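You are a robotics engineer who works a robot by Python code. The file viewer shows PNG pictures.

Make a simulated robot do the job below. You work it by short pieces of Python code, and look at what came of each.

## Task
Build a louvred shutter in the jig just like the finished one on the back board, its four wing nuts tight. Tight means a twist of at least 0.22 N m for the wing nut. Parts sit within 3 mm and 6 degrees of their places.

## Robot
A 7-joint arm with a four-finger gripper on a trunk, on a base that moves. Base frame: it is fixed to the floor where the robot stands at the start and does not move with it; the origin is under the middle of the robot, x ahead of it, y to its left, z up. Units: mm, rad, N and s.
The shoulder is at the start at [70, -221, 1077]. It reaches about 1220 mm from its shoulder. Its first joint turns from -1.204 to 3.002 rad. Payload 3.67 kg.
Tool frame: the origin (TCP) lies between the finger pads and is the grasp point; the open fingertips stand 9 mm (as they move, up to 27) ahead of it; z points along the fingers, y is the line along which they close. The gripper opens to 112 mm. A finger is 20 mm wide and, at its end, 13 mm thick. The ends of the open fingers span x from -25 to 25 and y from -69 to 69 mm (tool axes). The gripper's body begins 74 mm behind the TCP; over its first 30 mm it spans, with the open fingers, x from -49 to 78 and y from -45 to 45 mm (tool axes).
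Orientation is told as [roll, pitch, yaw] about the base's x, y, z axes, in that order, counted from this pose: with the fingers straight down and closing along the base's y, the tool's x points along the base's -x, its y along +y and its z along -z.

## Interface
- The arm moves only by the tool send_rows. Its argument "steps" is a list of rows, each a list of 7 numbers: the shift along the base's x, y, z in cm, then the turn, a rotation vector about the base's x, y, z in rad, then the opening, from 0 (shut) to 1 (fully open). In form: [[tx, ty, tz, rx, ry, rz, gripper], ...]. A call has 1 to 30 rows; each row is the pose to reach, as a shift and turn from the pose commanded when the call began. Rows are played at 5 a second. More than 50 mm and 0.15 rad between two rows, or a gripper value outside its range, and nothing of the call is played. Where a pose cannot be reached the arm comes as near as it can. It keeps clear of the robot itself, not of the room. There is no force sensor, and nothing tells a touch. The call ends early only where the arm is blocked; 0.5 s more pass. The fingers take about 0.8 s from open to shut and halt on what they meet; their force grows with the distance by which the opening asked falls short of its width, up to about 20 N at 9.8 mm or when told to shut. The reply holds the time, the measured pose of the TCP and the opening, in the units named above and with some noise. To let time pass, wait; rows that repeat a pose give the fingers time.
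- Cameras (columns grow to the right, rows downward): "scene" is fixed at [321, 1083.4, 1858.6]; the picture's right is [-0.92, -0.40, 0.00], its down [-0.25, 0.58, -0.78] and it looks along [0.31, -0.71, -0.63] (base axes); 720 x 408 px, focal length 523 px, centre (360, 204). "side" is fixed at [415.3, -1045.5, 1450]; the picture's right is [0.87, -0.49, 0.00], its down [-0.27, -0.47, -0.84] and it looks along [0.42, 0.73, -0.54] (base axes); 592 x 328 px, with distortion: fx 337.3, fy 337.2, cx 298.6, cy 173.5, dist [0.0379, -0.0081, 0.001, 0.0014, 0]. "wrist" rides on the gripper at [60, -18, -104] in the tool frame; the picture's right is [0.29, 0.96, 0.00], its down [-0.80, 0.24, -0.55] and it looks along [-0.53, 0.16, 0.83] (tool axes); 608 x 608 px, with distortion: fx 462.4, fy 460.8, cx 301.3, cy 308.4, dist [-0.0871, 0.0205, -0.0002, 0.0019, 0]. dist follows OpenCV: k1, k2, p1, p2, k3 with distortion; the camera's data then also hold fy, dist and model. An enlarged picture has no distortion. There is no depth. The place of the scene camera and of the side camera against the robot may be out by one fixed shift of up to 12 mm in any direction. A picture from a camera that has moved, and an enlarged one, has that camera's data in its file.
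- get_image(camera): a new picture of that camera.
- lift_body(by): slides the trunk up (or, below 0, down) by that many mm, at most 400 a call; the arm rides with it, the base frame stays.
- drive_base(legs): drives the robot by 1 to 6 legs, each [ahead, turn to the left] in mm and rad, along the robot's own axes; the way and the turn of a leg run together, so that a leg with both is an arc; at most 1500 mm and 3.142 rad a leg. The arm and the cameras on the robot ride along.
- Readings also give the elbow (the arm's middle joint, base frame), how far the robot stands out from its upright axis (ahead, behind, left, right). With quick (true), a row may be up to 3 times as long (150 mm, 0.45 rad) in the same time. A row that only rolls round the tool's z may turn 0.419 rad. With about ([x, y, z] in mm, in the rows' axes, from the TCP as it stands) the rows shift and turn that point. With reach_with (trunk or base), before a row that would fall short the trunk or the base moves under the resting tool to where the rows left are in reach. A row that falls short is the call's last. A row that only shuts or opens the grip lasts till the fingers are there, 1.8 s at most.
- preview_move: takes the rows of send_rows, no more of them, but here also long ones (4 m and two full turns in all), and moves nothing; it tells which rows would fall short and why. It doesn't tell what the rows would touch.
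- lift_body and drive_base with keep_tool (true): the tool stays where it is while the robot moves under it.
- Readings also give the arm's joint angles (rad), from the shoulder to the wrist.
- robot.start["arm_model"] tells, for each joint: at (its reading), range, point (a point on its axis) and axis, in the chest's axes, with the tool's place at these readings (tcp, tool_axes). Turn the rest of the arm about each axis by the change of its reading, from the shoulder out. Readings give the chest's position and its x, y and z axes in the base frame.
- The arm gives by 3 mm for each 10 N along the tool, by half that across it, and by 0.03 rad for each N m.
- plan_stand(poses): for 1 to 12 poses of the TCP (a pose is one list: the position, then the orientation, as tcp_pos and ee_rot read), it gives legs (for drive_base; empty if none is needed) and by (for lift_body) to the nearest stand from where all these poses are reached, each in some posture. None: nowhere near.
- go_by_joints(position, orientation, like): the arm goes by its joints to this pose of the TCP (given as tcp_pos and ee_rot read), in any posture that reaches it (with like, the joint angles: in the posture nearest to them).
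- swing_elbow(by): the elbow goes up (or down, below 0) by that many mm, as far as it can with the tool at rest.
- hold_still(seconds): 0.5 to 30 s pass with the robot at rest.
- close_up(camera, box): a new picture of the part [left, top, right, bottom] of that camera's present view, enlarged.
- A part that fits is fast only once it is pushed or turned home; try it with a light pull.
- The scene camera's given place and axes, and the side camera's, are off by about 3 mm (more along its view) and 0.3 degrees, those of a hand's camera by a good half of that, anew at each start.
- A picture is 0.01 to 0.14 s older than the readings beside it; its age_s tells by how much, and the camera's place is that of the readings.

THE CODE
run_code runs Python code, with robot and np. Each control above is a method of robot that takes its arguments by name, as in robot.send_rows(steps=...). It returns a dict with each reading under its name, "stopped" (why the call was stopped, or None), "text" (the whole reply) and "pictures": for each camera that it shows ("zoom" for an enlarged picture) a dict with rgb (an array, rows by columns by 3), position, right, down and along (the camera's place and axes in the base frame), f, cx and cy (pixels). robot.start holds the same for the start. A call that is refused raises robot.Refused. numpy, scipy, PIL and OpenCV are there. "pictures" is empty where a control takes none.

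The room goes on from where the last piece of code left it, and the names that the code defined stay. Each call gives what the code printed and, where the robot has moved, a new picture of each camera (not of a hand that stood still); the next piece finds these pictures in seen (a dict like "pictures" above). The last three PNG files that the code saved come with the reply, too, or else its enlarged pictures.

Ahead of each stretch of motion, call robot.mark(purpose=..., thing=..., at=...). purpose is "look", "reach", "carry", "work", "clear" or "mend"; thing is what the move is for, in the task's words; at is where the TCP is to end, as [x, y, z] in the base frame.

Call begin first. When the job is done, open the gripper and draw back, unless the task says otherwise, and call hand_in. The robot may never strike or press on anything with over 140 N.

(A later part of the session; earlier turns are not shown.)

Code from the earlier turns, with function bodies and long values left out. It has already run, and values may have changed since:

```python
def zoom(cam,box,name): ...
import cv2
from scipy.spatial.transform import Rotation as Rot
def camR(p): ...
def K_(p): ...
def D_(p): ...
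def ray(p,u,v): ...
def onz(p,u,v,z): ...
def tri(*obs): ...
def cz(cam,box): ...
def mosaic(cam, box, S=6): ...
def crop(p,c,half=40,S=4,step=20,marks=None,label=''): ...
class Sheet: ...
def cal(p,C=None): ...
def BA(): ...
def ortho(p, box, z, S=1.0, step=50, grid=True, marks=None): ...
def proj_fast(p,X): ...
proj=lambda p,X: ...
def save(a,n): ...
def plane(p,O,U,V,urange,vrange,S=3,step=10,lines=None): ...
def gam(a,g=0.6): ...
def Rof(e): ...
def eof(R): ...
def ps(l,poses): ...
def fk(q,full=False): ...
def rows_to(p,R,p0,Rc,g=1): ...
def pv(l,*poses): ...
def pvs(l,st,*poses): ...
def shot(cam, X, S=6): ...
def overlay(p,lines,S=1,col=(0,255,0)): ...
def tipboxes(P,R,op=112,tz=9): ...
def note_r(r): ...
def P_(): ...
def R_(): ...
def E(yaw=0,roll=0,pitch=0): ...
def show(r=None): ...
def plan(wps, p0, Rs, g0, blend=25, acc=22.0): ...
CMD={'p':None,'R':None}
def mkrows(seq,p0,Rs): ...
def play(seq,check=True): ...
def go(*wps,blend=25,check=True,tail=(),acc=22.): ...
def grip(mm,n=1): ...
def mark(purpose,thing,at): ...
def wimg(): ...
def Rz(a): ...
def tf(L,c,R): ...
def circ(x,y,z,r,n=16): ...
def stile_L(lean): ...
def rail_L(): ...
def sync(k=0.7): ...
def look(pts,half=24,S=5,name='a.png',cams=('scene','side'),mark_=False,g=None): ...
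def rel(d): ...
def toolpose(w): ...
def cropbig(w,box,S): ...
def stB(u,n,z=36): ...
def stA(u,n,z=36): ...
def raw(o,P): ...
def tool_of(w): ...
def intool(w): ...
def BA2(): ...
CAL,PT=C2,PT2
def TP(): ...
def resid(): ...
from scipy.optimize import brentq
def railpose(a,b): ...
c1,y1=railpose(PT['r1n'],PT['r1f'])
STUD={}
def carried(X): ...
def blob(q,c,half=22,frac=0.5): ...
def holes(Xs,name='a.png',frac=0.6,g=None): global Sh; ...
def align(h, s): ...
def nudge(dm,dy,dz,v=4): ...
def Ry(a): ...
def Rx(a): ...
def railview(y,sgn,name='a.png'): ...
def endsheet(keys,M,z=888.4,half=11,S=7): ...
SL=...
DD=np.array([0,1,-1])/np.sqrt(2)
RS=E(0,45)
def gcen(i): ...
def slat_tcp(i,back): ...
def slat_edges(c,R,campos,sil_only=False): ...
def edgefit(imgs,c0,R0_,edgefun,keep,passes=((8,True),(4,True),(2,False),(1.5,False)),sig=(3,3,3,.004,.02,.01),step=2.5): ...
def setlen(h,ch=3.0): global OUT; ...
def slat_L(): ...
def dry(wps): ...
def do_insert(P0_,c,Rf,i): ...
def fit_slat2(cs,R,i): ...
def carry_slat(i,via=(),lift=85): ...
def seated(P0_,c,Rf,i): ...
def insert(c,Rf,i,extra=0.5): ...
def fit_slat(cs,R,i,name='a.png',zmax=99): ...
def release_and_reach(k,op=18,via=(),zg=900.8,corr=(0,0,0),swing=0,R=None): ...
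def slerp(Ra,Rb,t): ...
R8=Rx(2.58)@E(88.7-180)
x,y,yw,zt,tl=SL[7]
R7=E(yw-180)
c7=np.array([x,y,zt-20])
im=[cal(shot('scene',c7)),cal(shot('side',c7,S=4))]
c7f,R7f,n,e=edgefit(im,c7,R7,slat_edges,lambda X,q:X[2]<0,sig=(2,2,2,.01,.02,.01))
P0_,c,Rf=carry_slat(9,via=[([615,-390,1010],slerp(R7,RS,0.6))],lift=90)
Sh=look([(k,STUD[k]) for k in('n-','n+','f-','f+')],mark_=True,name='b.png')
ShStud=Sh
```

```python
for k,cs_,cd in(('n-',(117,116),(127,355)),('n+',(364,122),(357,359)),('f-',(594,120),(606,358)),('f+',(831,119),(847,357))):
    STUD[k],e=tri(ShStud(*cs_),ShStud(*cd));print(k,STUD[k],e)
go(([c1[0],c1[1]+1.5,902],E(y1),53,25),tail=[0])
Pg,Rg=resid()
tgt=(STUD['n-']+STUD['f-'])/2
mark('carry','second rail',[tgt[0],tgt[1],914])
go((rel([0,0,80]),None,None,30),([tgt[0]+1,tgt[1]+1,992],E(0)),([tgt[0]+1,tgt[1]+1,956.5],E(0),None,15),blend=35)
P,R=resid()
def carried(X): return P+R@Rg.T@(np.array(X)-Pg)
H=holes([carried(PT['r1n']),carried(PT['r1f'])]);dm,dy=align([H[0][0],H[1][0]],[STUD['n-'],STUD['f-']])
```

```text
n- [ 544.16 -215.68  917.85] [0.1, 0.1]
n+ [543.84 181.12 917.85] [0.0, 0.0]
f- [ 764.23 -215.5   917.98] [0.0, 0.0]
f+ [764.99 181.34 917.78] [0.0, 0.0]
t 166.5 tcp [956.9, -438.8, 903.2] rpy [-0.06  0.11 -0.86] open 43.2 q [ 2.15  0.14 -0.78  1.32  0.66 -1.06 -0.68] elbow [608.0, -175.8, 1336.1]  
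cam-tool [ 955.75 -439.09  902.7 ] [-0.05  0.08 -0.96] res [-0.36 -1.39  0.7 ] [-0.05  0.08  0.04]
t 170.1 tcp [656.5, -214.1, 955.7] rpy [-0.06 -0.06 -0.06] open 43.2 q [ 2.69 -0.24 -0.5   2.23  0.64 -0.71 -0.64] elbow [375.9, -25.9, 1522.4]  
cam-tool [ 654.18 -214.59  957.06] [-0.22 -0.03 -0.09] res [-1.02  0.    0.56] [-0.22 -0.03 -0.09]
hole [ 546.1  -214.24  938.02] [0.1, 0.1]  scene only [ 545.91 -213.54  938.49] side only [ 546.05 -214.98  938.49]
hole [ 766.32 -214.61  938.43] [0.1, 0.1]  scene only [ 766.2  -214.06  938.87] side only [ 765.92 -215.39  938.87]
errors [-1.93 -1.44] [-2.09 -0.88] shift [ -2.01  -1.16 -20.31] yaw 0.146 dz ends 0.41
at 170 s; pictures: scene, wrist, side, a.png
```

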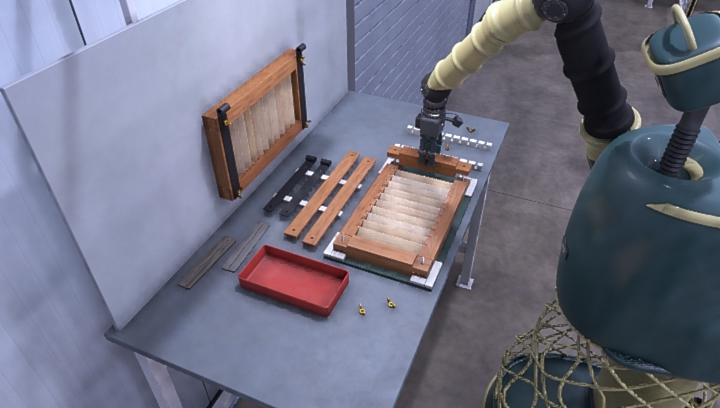

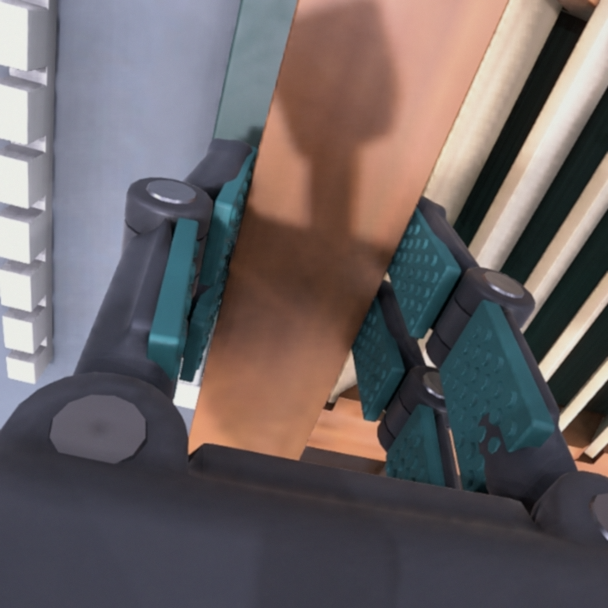

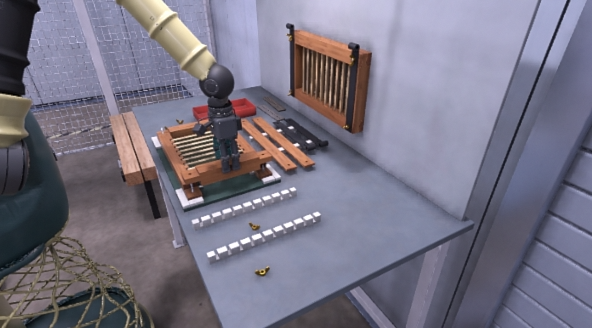

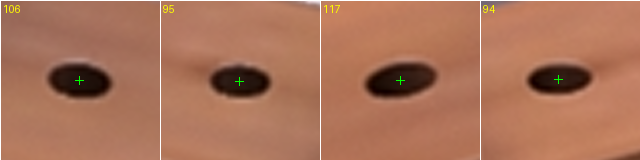

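```python
nudge(dm*0.9,dy*0.3,-1.0);resid()
H=holes([H[0][0]+[dm[0],dm[1],-1],H[1][0]+[dm[0],dm[1],-1]]);S2=[STUD['n-'],STUD['f-']];dm,dy=align([H[0][0],H[1][0]],S2)
err=max(np.linalg.norm((s-h[0])[:2]) for s,h in zip(S2,H))
if err<1.0:
    zt=(H[0][0][2]+H[1][0][2])/2
    go((rel([dm[0]*.5,dm[1]*.5,-5]),None,None,4),(rel([dm[0]*.7,dm[1]*.5-0.2,917.5-zt]),None,None,8),blend=1);resid()
    railview(-237.0,-1,'b.png');railview(-194.0,1,'c.png')
```

```text
t 170.6 tcp [654.5, -215.8, 956.5] rpy [ 0.   -0.06 -0.06] open 43.2 q [ 2.69 -0.24 -0.5   2.23  0.64 -0.71 -0.65] elbow [372.0, -31.9, 1520.7]  
cam-tool [ 652.44 -215.78  955.28] [-0.23  0.04 -0.06] res [-0.95 -0.15 -0.22] [-0.23  0.04 -0.11]
hole [ 544.44 -215.34  937.29] [0.1, 0.1]  scene only [ 544.38 -215.68  937.02] side only [ 544.65 -214.84  937.02]
hole [ 764.72 -215.79  937.8 ] [0.0, 0.0]  scene only [ 764.89 -216.31  937.43] side only [ 764.97 -215.19  937.43]
errors [-0.28 -0.34] [-0.49  0.29] shift [ -0.38  -0.02 -19.63] yaw 0.164 dz ends 0.51
t 171.8 tcp [653.3, -216.0, 935.8] rpy [-0.11 -0.06  0.06] open 43.2 q [ 2.67 -0.21 -0.48  2.24  0.65 -0.66 -0.66] elbow [389.4, -39.5, 1518.1]  
cam-tool [ 653.35 -215.97  935.19] [-0.15  0.07  0.1 ] res [ 0.23 -0.13 -0.27] [-0.15  0.07  0.05]
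at 172 s; pictures: scene, wrist, side, a.png, b.png, c.png
```

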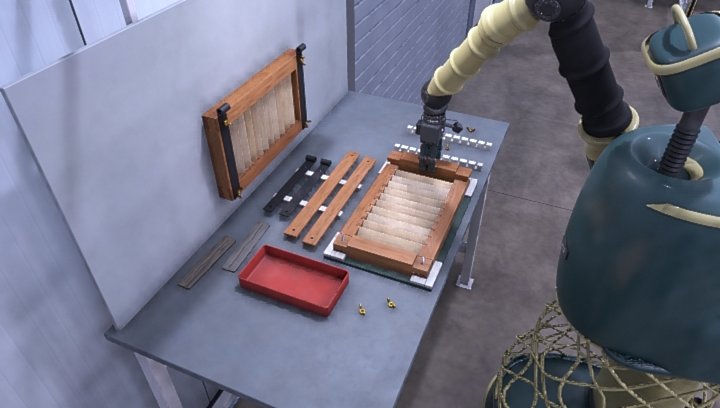

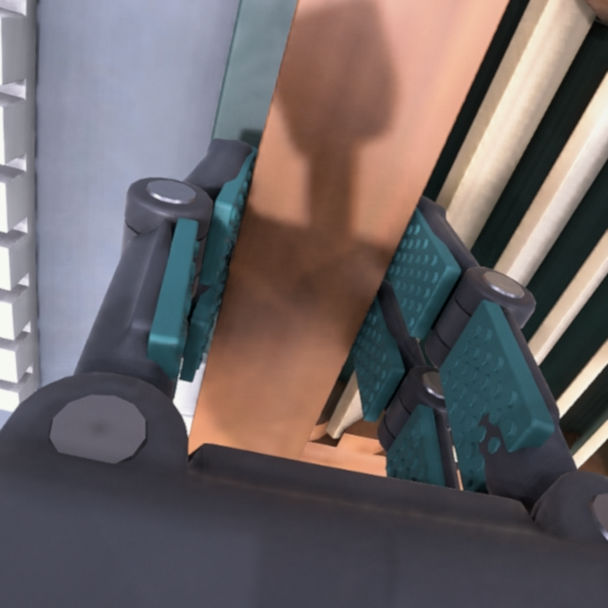

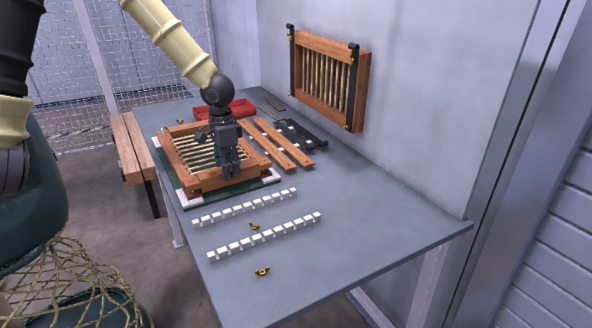

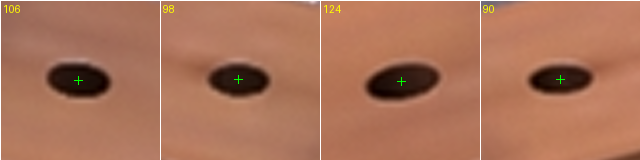

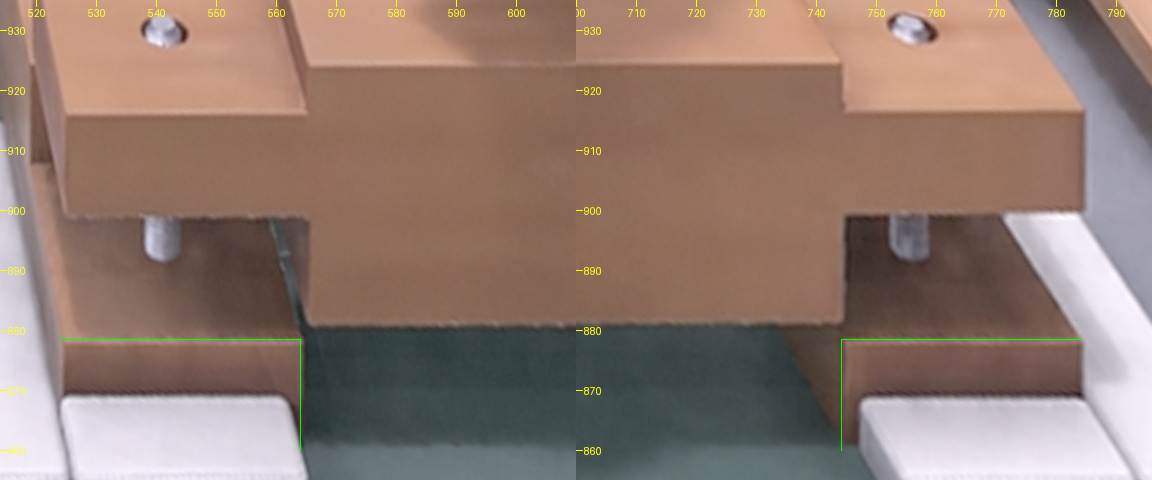

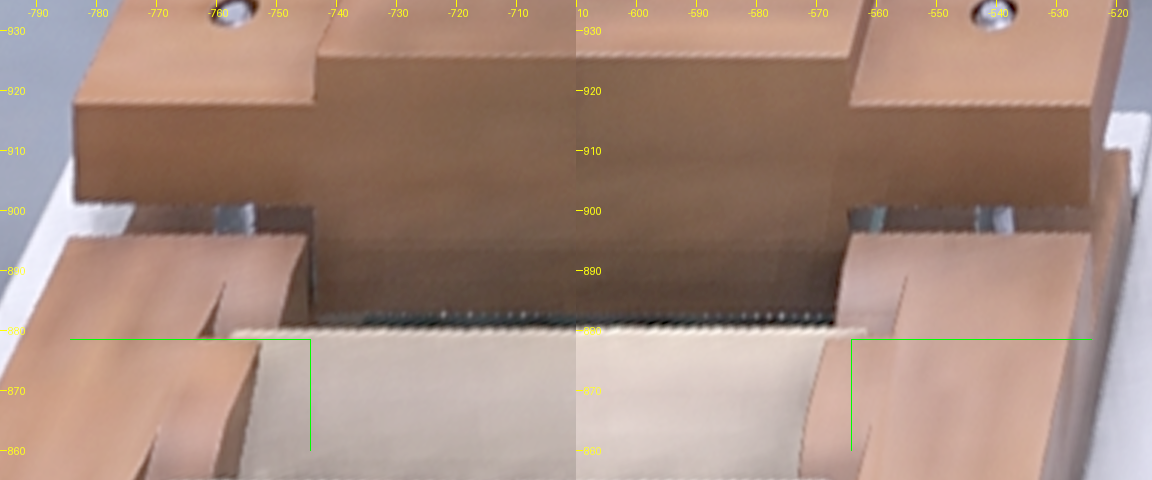

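```python
go((rel([-0.45,0.2,-1]),None,None,2),(rel([-0.45,0.2,-7]),None,None,3),blend=0.5);resid()
railview(-237.7,-1,'b.png')
```

```text
t 172.9 tcp [653.1, -217.0, 928.6] rpy [-0.11 -0.17  0.  ] open 43.2 q [ 2.66 -0.2  -0.47  2.25  0.66 -0.64 -0.66] elbow [392.4, -42.1, 1517.1]  
cam-tool [ 652.75 -216.33  928.57] [-0.19 -0.13 -0.08] res [ 0.08 -0.68  0.11] [-0.19 -0.13 -0.12]
at 173 s; pictures: scene, wrist, side, b.png
```

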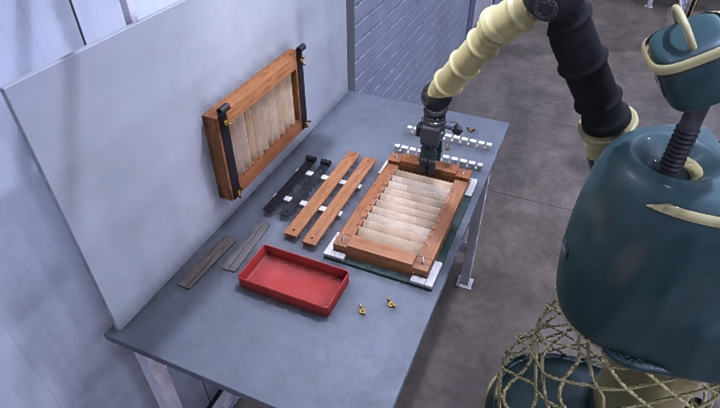

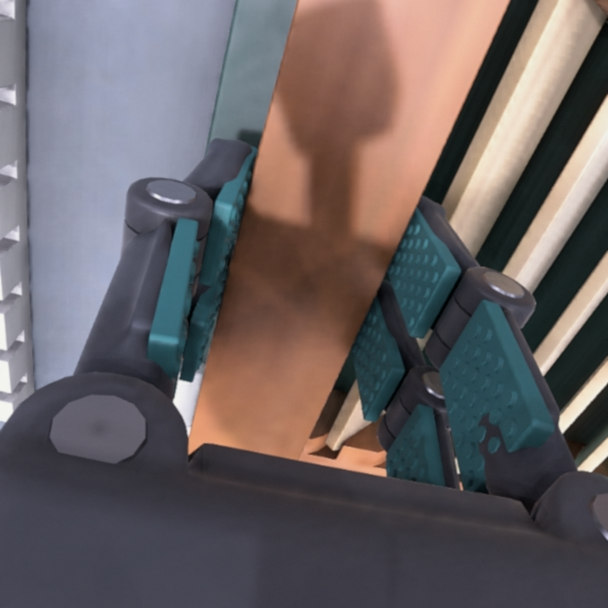

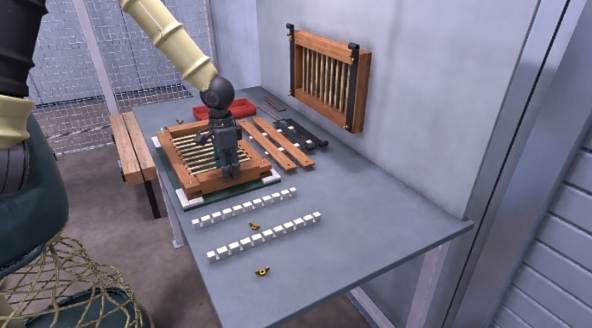

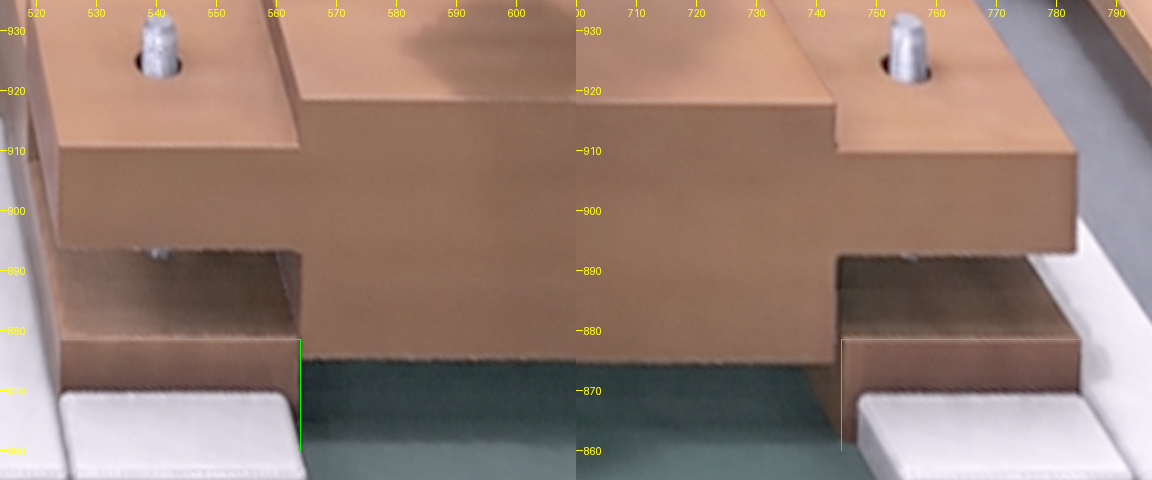

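```python
go((rel([0.2,0,-15.2]),None,None,7));resid()
railview(-237.7,-1,'b.png')
p=shot('scene',[880,-20,870],S=3);save(ortho(p,(800,1070,-260,240),872.4,S=2.2,step=20),'a.png')
```

```text
t 173.9 tcp [652.9, -215.2, 915.0] rpy [-0.11  0.   -0.06] open 43.2 q [ 2.64 -0.18 -0.46  2.25  0.67 -0.61 -0.67] elbow [405.0, -47.4, 1511.3]  
cam-tool [ 652.37 -216.99  914.26] [-0.08 -0.09 -0.04] res [-0.5  -1.34  1.01] [-0.08 -0.09 -0.09]
at 174 s; pictures: scene, wrist, side, b.png, a.png
```

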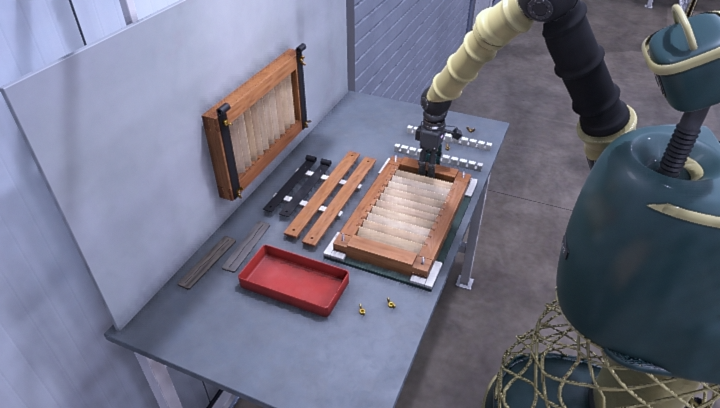

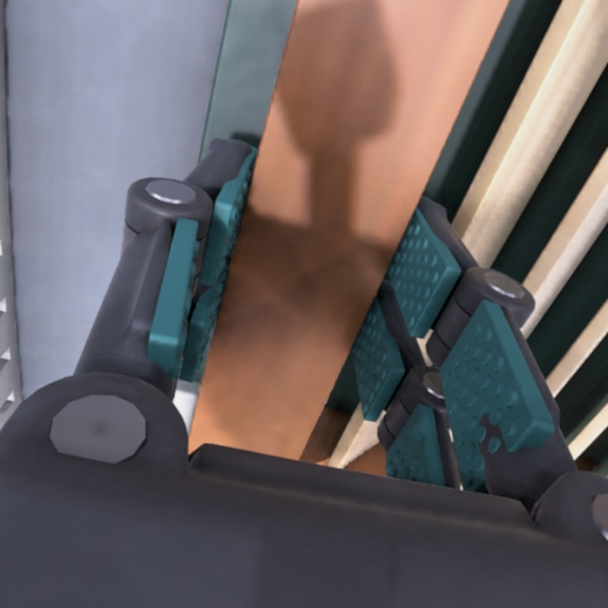

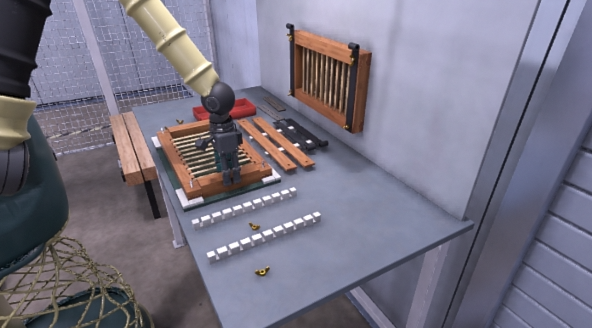

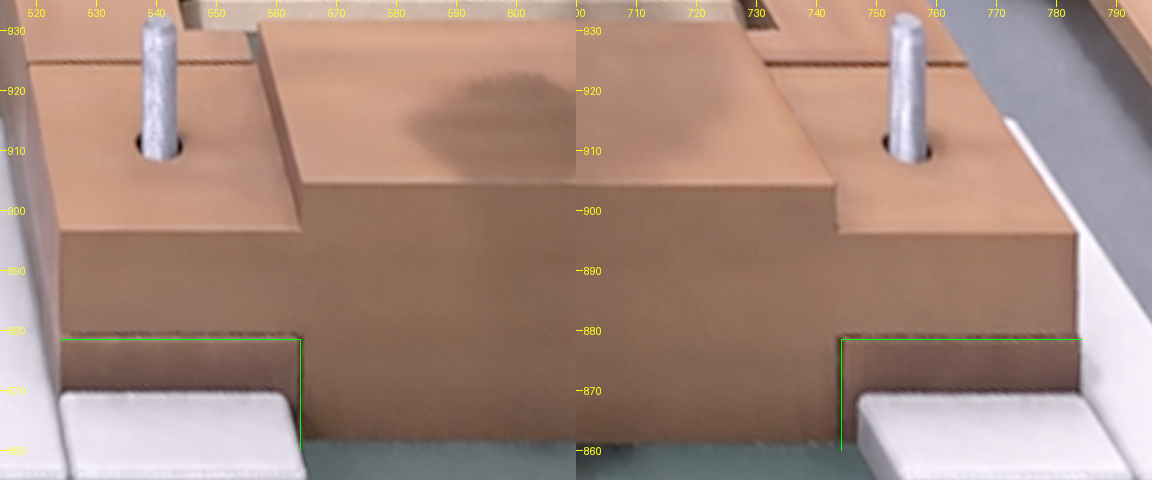

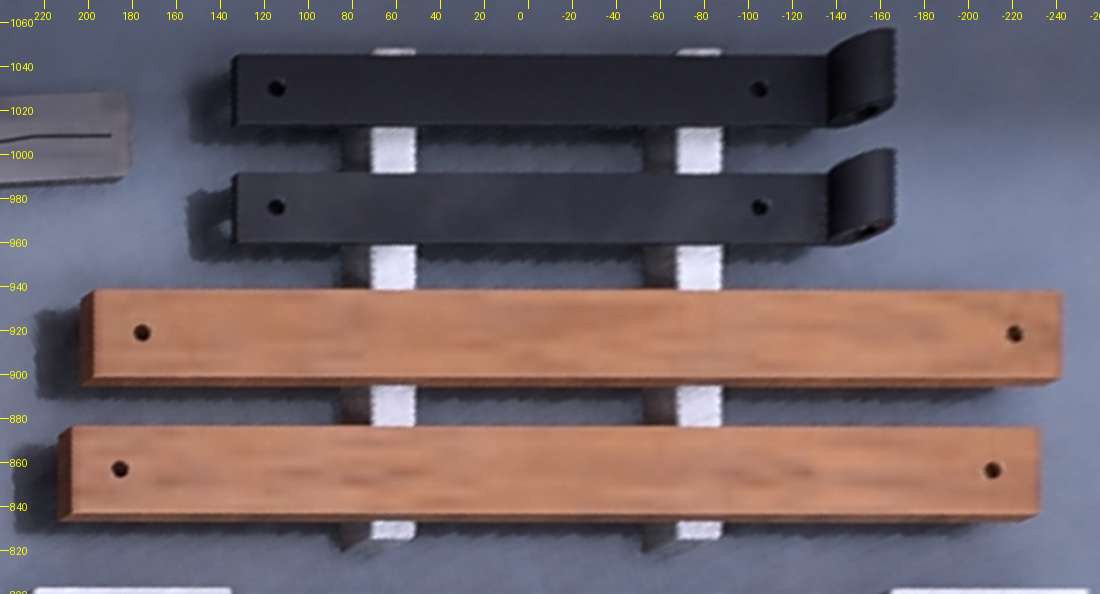

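```python
def pose2(a,b):
    return (a+b)/2,np.degrees(np.arctan2(*(b-a)[1::-1]))
def box_L(l,w,z,hs,r=3.6): return [[[-l,-w,z],[l,-w,z],[l,w,z],[-l,w,z],[-l,-w,z]]]+[circ(h,0,z,r) for h in hs]
k1,yk1=pose2(PT['c1m'],PT['c1p']);k2,yk2=pose2(PT['c2m'],PT['c2p']);print(k1,yk1,k2,yk2)
mark('clear','second rail',rel([0,0,50]));grip(48)
mark('reach','near cover strip',[k1[0],k1[1],891.6])
go((rel([0,-0.5,60]),None,48,25),([k1[0]-10,k1[1]-10,975],E(yk1-180),50),([k1[0]-1,k1[1],912],E(yk1-180),50,25),blend=28)
P,R=resid()
w=wimg();save(overlay(w,tf(box_L(220,20,0,(198,-198)),k1,Rz(yk1))+tf(box_L(220,20,0,(198,-198)),k2,Rz(yk2))+tipboxes(P,R,50,25.5),S=1.2),'a.png')
```

```text
[856.2  -12.53 872.39] 89.93394205512112 [918.31 -22.6  872.38] 89.91821257909044
t 174.6 tcp [653.5, -216.5, 912.3] rpy [-0.11  0.   -0.06] open 48.2 q [ 2.64 -0.18 -0.46  2.25  0.67 -0.6  -0.67] elbow [405.1, -51.1, 1514.5]  
t 180.0 tcp [855.0, -13.7, 912.2] rpy [ -0.34  -0.06 -89.95] open 48.7 q [ 2.43 -0.22 -0.22  1.68  0.43 -0.83  1.49] elbow [481.0, -1.4, 1437.6]  
cam-tool [854.8  -12.52 911.86] [ -0.21   0.07 -89.83] res [-0.4   0.01 -0.14] [0.07 0.21 0.24]
at 180 s; pictures: scene, wrist, side, a.png
```

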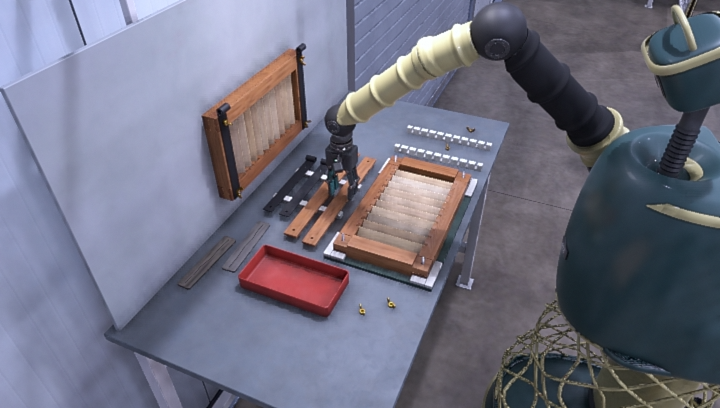

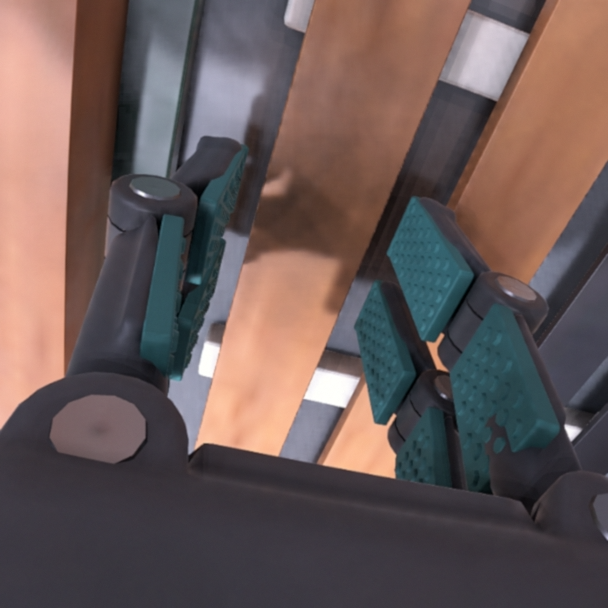

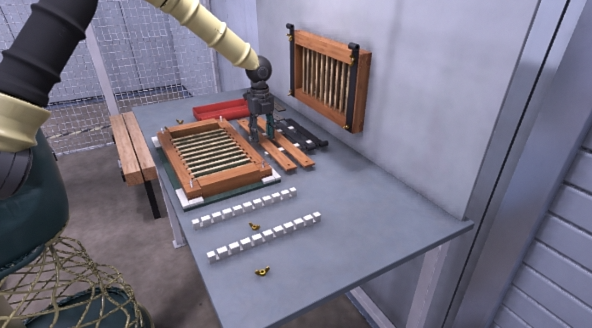

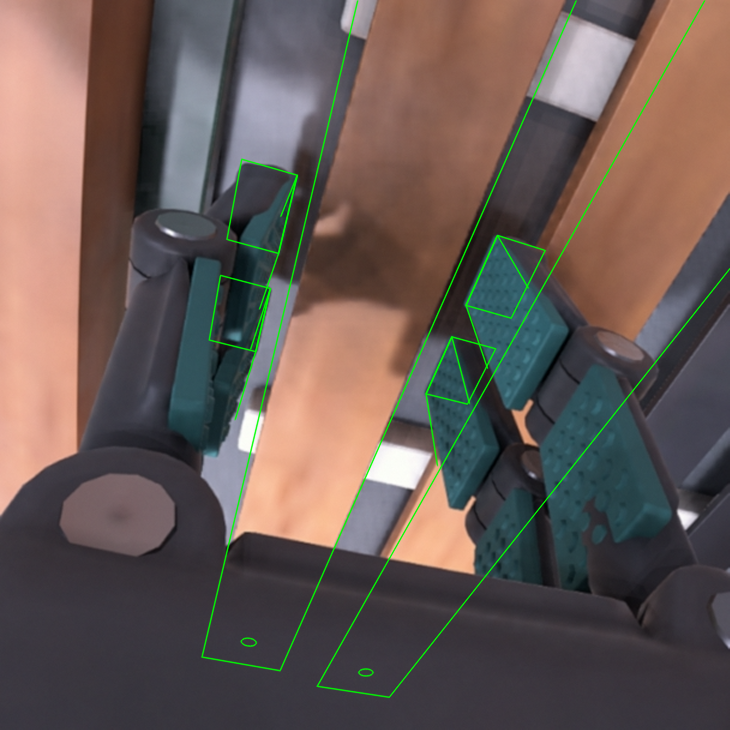

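```python
def overlay(p,lines,S=1,col=(0,255,0)):
    q=cal(p) if 'cam' in p else p
    im=cv2.resize(p['rgb'],None,fx=S,fy=S,interpolation=cv2.INTER_CUBIC) if S!=1 else p['rgb'].copy()
    for l in lines:
        l=np.array(l,float)
        l=np.vstack([np.linspace(a,b,int(np.linalg.norm(b-a)/8)+2) for a,b in zip(l[:-1],l[1:])])
        Xc=(l-q['position'])@camR(q).T;ok=(Xc[:,2]>10)&(np.hypot(Xc[:,0],Xc[:,1])<1.15*Xc[:,2])
        uv=np.round(((proj(q,l)+0.5)*S-0.5).clip(-1e5,1e5)*16).astype(int)
        for i in range(len(l)-1):
            if ok[i] and ok[i+1]: cv2.line(im,tuple(map(int,uv[i])),tuple(map(int,uv[i+1])),col,1,cv2.LINE_AA,4)
    return im
save(overlay(w,tf(box_L(220,20,0,(198,-198)),k1,Rz(yk1))+tf(box_L(220,20,0,(198,-198)),k2,Rz(yk2))+tipboxes(P,R,48.7,25.5))[:470],'a.png')
```

```text
at 180 s; pictures: a.png
```

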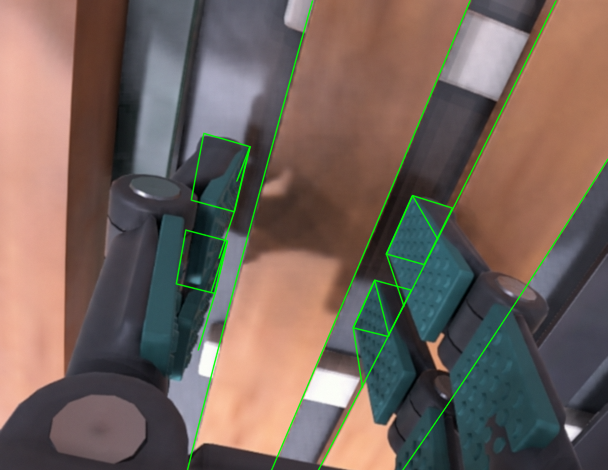

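```python
go(([k1[0]-0.2,k1[1],891.0],E(yk1-180),None,12),tail=[0])
Pg,Rg=resid()
S2=[STUD['n-'],STUD['n+']];tgt=(S2[0]+S2[1])/2
mark('carry','near cover strip',[tgt[0],tgt[1],923])
go((rel([0,0,85]),None,None,28),([tgt[0],tgt[1],978],E(-89.95)),([tgt[0],tgt[1],948],None,None,14),blend=30)
P,R=resid()
H=holes([carried(PT['c1m']),carried(PT['c1p'])]);print(carried(PT['c1m']),carried(PT['c1p']))
```

```text
t 181.7 tcp [855.4, -14.4, 890.3] rpy [ -0.23  -0.06 -89.95] open 39.8 q [ 2.4  -0.22 -0.21  1.68  0.43 -0.79  1.49] elbow [492.5, -1.7, 1425.8]  
cam-tool [855.88 -13.83 891.36] [ -0.27  -0.04 -89.85] res [-0.13 -1.3   0.36] [-0.04  0.27  0.22]
t 184.9 tcp [542.5, -16.9, 948.5] rpy [ -0.23   0.06 -89.95] open 39.8 q [ 2.92 -0.12  0.13  2.4   0.19 -0.51  1.81] elbow [286.4, -88.8, 1575.2]  
cam-tool [542.37 -16.43 948.28] [ -0.17   0.07 -89.83] res [-1.63  0.85  0.28] [0.07 0.17 0.12]
hole [ 545.4  -212.28  927.92] [3.2, 3.2]  scene only [ 548.47 -211.99  928.89] side only [ 541.86 -215.08  928.89]
hole [539.45 176.72 923.53] [3.7, 3.7]  scene only [541.74 182.   929.72] side only [534.29 160.17 929.72]
[ 542.55 -213.53  928.89] [542.91 183.37 929.72]
at 185 s; pictures: scene, wrist, side, a.png
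```

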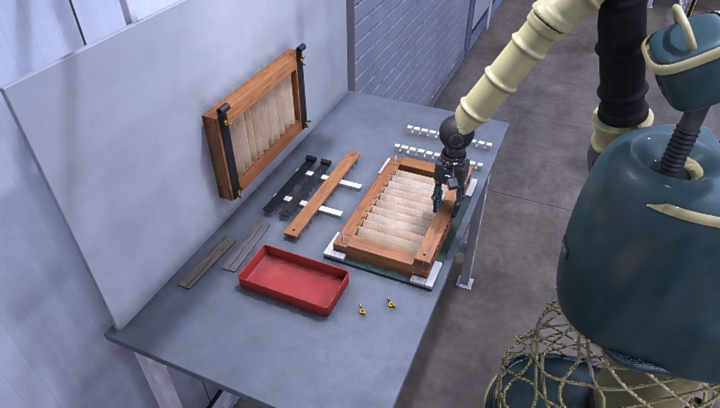

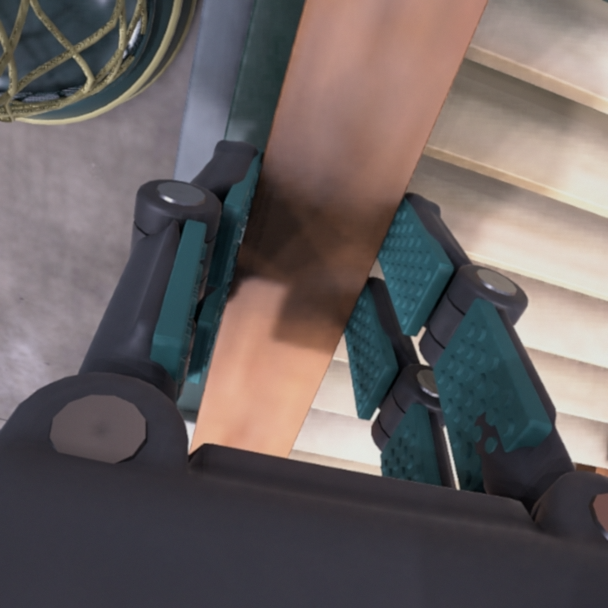

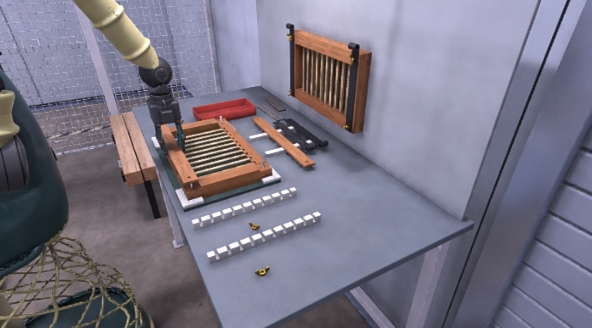

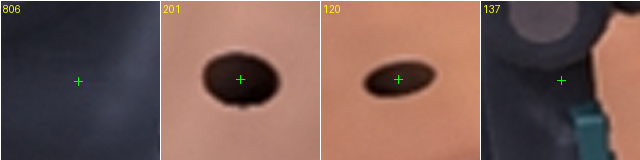

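```python
Sh=look([('-far',[562,-237,929]),('+far',[562,204,929.7]),('+near',[522,204,929.7])],half=30,S=4,mark_=True,g=0.8)
```

```text
at 185 s; pictures: a.png
```

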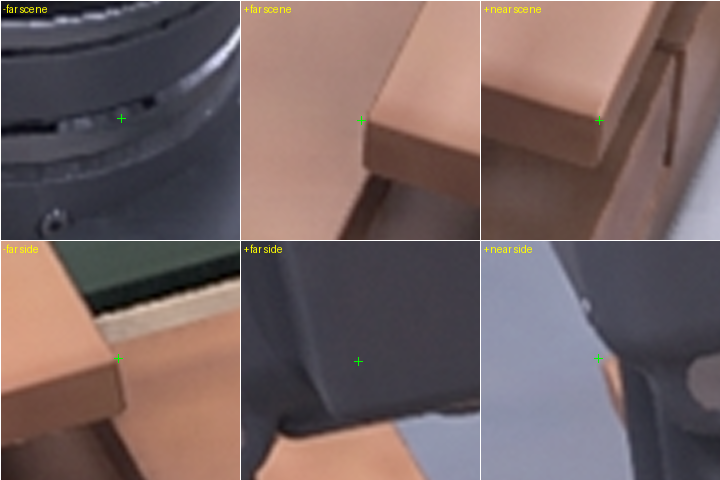

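```python
def two_rays(Xm,Xp,cams,L,frac=0.6,g=None):
    # one camera per hole; the known spacing and tilt fix the height
    ob=[];items=[]
    for X,c_ in zip((Xm,Xp),cams):
        q=cal(shot(c_,X));u,v,A=blob(q,proj(q,X)[0],frac=frac);ob.append((q,u,v));items.append((q,(u,v),'%d'%A))
    Sheet(items,2,half=20,S=4,mark=True)
    f=lambda a:np.linalg.norm(onz(*ob[0],Xm[2]+a)-onz(*ob[1],Xp[2]+a))-L
    a=brentq(f,-8,8);h=[onz(*ob[0],Xm[2]+a),onz(*ob[1],Xp[2]+a)];print('holes',h,'dz',round(a,2));return h
go((rel([1.8,-0.7,-1.3]),None,None,4));P,R=resid()
h=two_rays(carried(PT['c1m']),carried(PT['c1p']),('side','scene'),396.85);dm,dy=align(h,S2)
```

```text
t 185.5 tcp [546.0, -18.7, 946.1] rpy [ -0.23   0.06 -89.95] open 39.8 q [ 2.91 -0.12  0.13  2.4   0.18 -0.51  1.81] elbow [290.6, -88.8, 1568.7]  
cam-tool [546.45 -17.16 946.26] [ -0.23   0.07 -89.93] res [ 0.65  0.83 -0.44] [0.07 0.23 0.02]
holes [array([ 544.81, -215.38,  927.1 ]), array([544.69, 181.47, 927.94])] dz 0.23
errors [-0.65 -0.3 ] [-0.85 -0.35] shift [-0.75 -0.33 -9.67] yaw 0.029 dz ends 0.84
at 185 s; pictures: scene, wrist, side, a.png
```

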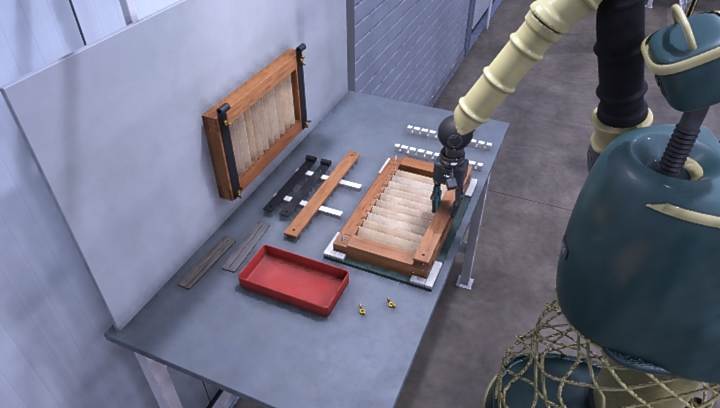

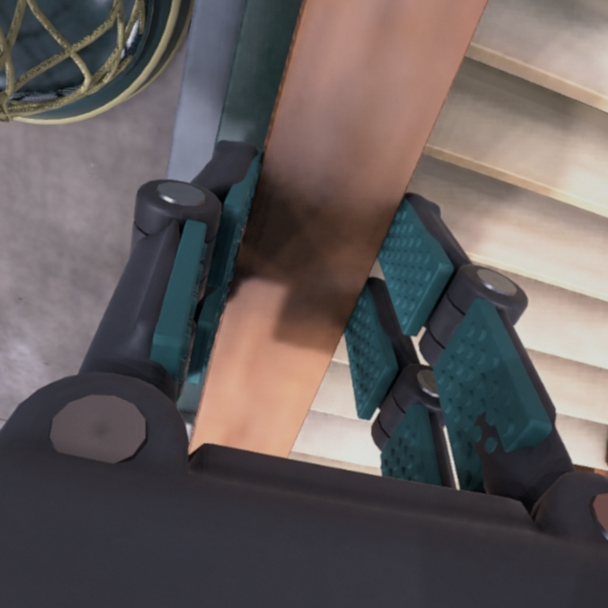

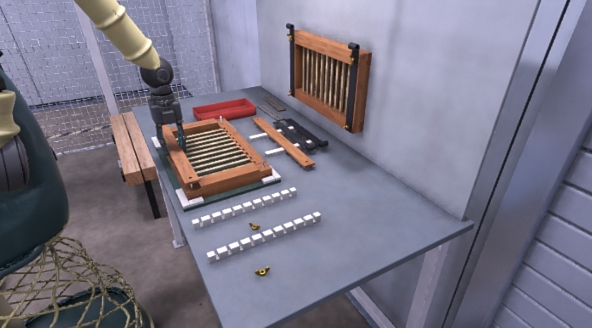

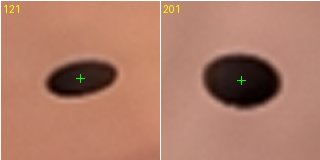

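```python
go((rel([-0.45,-0.2,-1]),None,None,2),(rel([-0.45,-0.2,-6]),None,None,3),(rel([-0.8,-0.2,-13]),None,None,6),blend=0.5);P,R=resid()
def endview(x,name='a.png',zr=(885,935)):
    a=shot('side',[x,-237,905]);b=shot('scene',[x,203,905]);ims=[]
    for q,y,k in((a,-237.6,'-'),(b,203.2,'+')):
        s=STUD[('n' if x<650 else'f')+k]
        ims.append(gam(plane(q,[0,y,0],[1,0,0],[0,0,1],(x-40,x+40),zr,S=7,lines=[[(s[0]-20,896.4),(s[0]+20,896.4)]]),.65))
    save(np.hstack(ims),name)
endview(548)
```

```text
t 186.7 tcp [544.4, -19.4, 933.2] rpy [ -0.23   0.06 -89.95] open 39.8 q [ 2.88 -0.12  0.13  2.4   0.19 -0.47  1.8 ] elbow [305.5, -84.2, 1567.2]  
cam-tool [545.14 -18.44 932.1 ] [ -0.23   0.12 -89.85] res [ 0.14 -0.26 -1.6 ] [0.12 0.23 0.1 ]
at 187 s; pictures: scene, wrist, side, a.png
```

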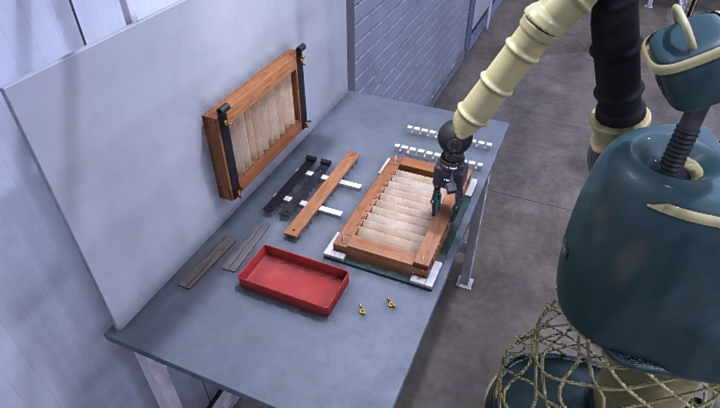

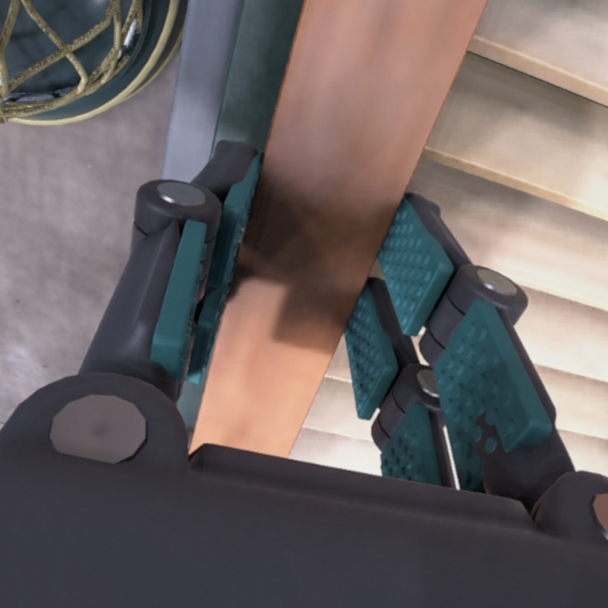

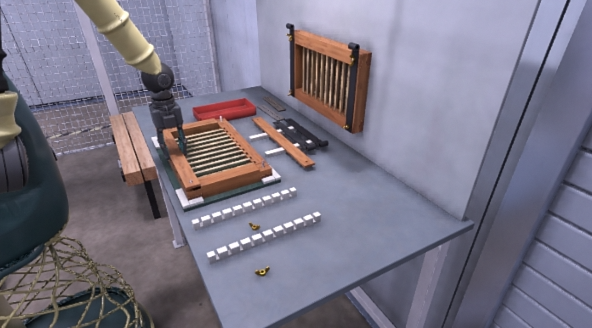

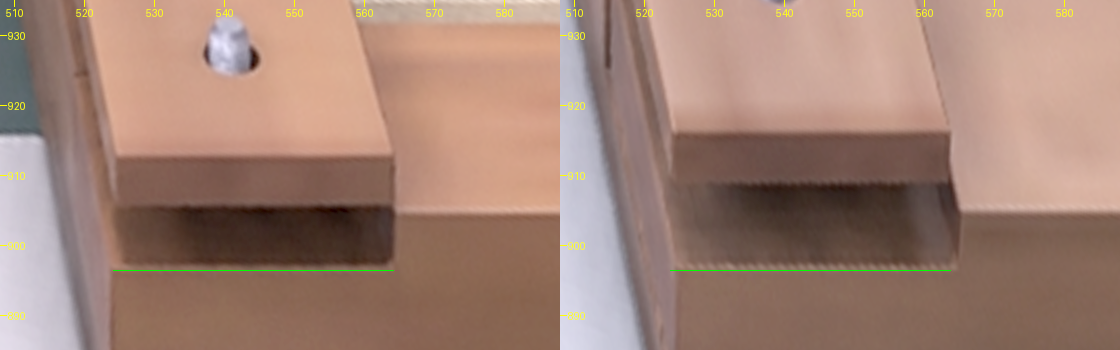

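```python
go((rel([-0.8,0.2,0]),None,None,2),(rel([-0.8,0.2,-9.8]),None,None,4),blend=0.4);P,R=resid()
endview(548)
```

```text
t 187.7 tcp [544.4, -19.9, 924.6] rpy [ -0.23   0.06 -89.95] open 39.8 q [ 2.86 -0.12  0.13  2.41  0.19 -0.45  1.8 ] elbow [313.6, -81.7, 1561.4]  
cam-tool [544.28 -17.97 924.15] [ -0.12   0.11 -89.9 ] res [0.07 0.01 0.25] [0.11 0.12 0.05]
at 188 s; pictures: scene, wrist, side, a.png
```

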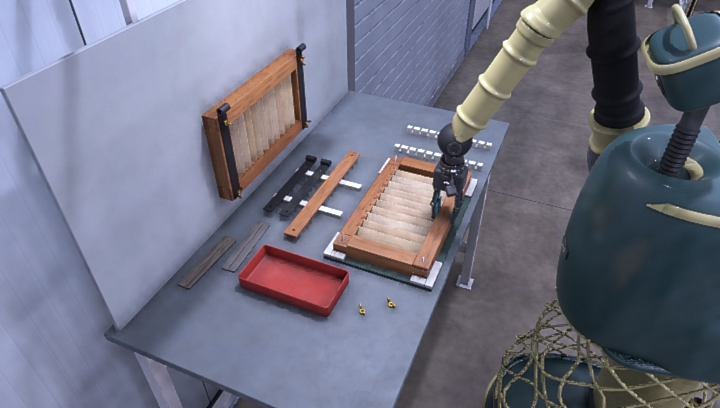

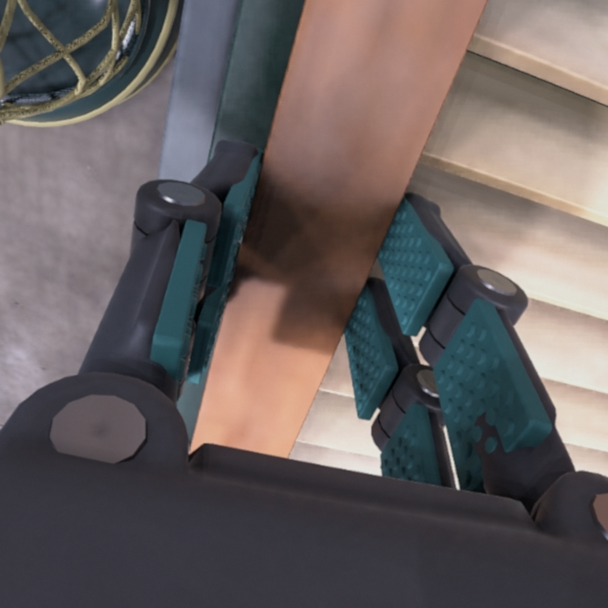

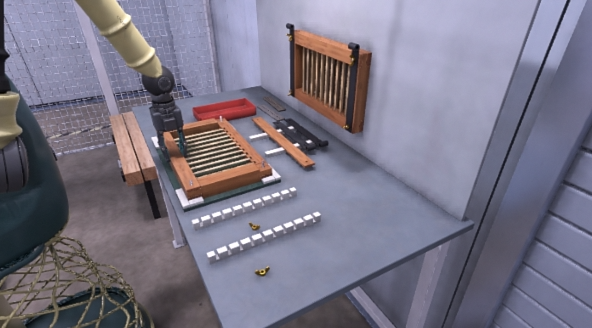

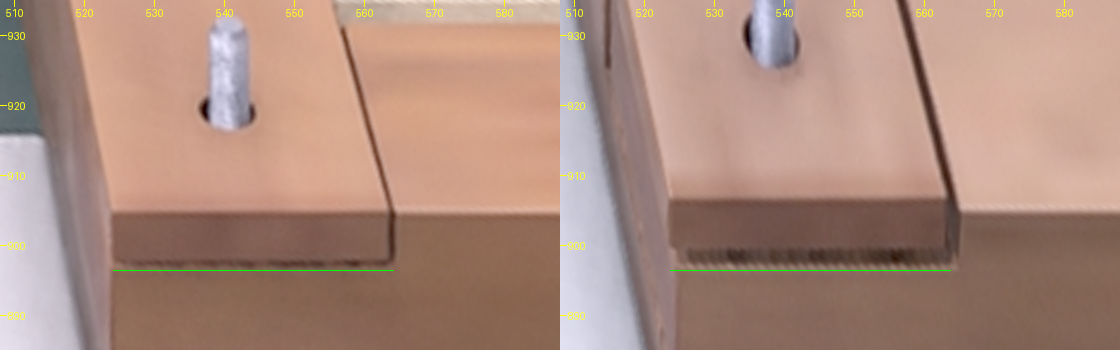

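```python
mark('clear','near cover strip',rel([0,0,45]));grip(50)
mark('reach','far cover strip',[k2[0],k2[1],891])
go((rel([0,0,42]),None,50,25),([k2[0]-2,k2[1]+1,962],E(yk2-180-0.1),50),([k2[0]-0.8,k2[1]+1,891],None,50,20),blend=24,tail=[0])
Pg,Rg=resid()
endview(548,'b.png')
Sh=look([(k,STUD[k]) for k in('f-','f+')],mark_=True,name='c.png');ShStud=Sh
S2=[STUD['f-'],STUD['f+']];tgt=(S2[0]+S2[1])/2
mark('carry','far cover strip',[tgt[0],tgt[1],923])
go((rel([0,0,75]),None,None,28),([tgt[0]+1,tgt[1],972],E(-90.15)),([tgt[0]+1,tgt[1],947.5],None,None,14),blend=28)
P,R=resid()
H=holes([carried(PT['c2m']),carried(PT['c2p'])]);dm,dy=align([H[0][0],H[1][0]],S2)
```

```text
t 188.3 tcp [544.3, -20.0, 924.6] rpy [ -0.23   0.06 -89.95] open 49.7 q [ 2.86 -0.12  0.13  2.41  0.19 -0.45  1.8 ] elbow [313.6, -81.7, 1561.4]  
t 193.0 tcp [917.0, -21.6, 891.1] rpy [ -0.17   0.06 -90.36] open 39.9 q [ 2.33 -0.02 -0.06  1.51  0.08 -0.83  1.74] elbow [548.3, -89.4, 1410.0]  
cam-tool [916.66 -20.63 891.55] [ -0.26   0.17 -90.46] res [-0.84  0.97  0.55] [ 0.17  0.26 -0.27]
t 195.2 tcp [765.8, -16.0, 946.5] rpy [ -0.29   0.06 -90.36] open 39.9 q [ 2.62 -0.07 -0.02  1.91  0.11 -0.72  1.77] elbow [430.7, -87.9, 1510.4]  
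cam-tool [764.92 -15.67 946.36] [ -0.33   0.13 -90.39] res [-0.69  1.4  -1.14] [ 0.14  0.33 -0.23]
hole [ 763.4  -216.66  928.22] [0.1, 0.1]  scene only [ 763.94 -218.04  927.29] side only [ 763.94 -215.21  927.29]
hole [765.43 180.14 928.38] [0.1, 0.1]  scene only [765.98 178.91 927.1 ] side only [766.36 183.25 927.1 ]
errors [0.83 1.16] [-0.44  1.2 ] shift [  0.2    1.18 -10.42] yaw 0.183 dz ends 0.16
at 195 s; pictures: scene, wrist, side, b.png, c.png, a.png
```

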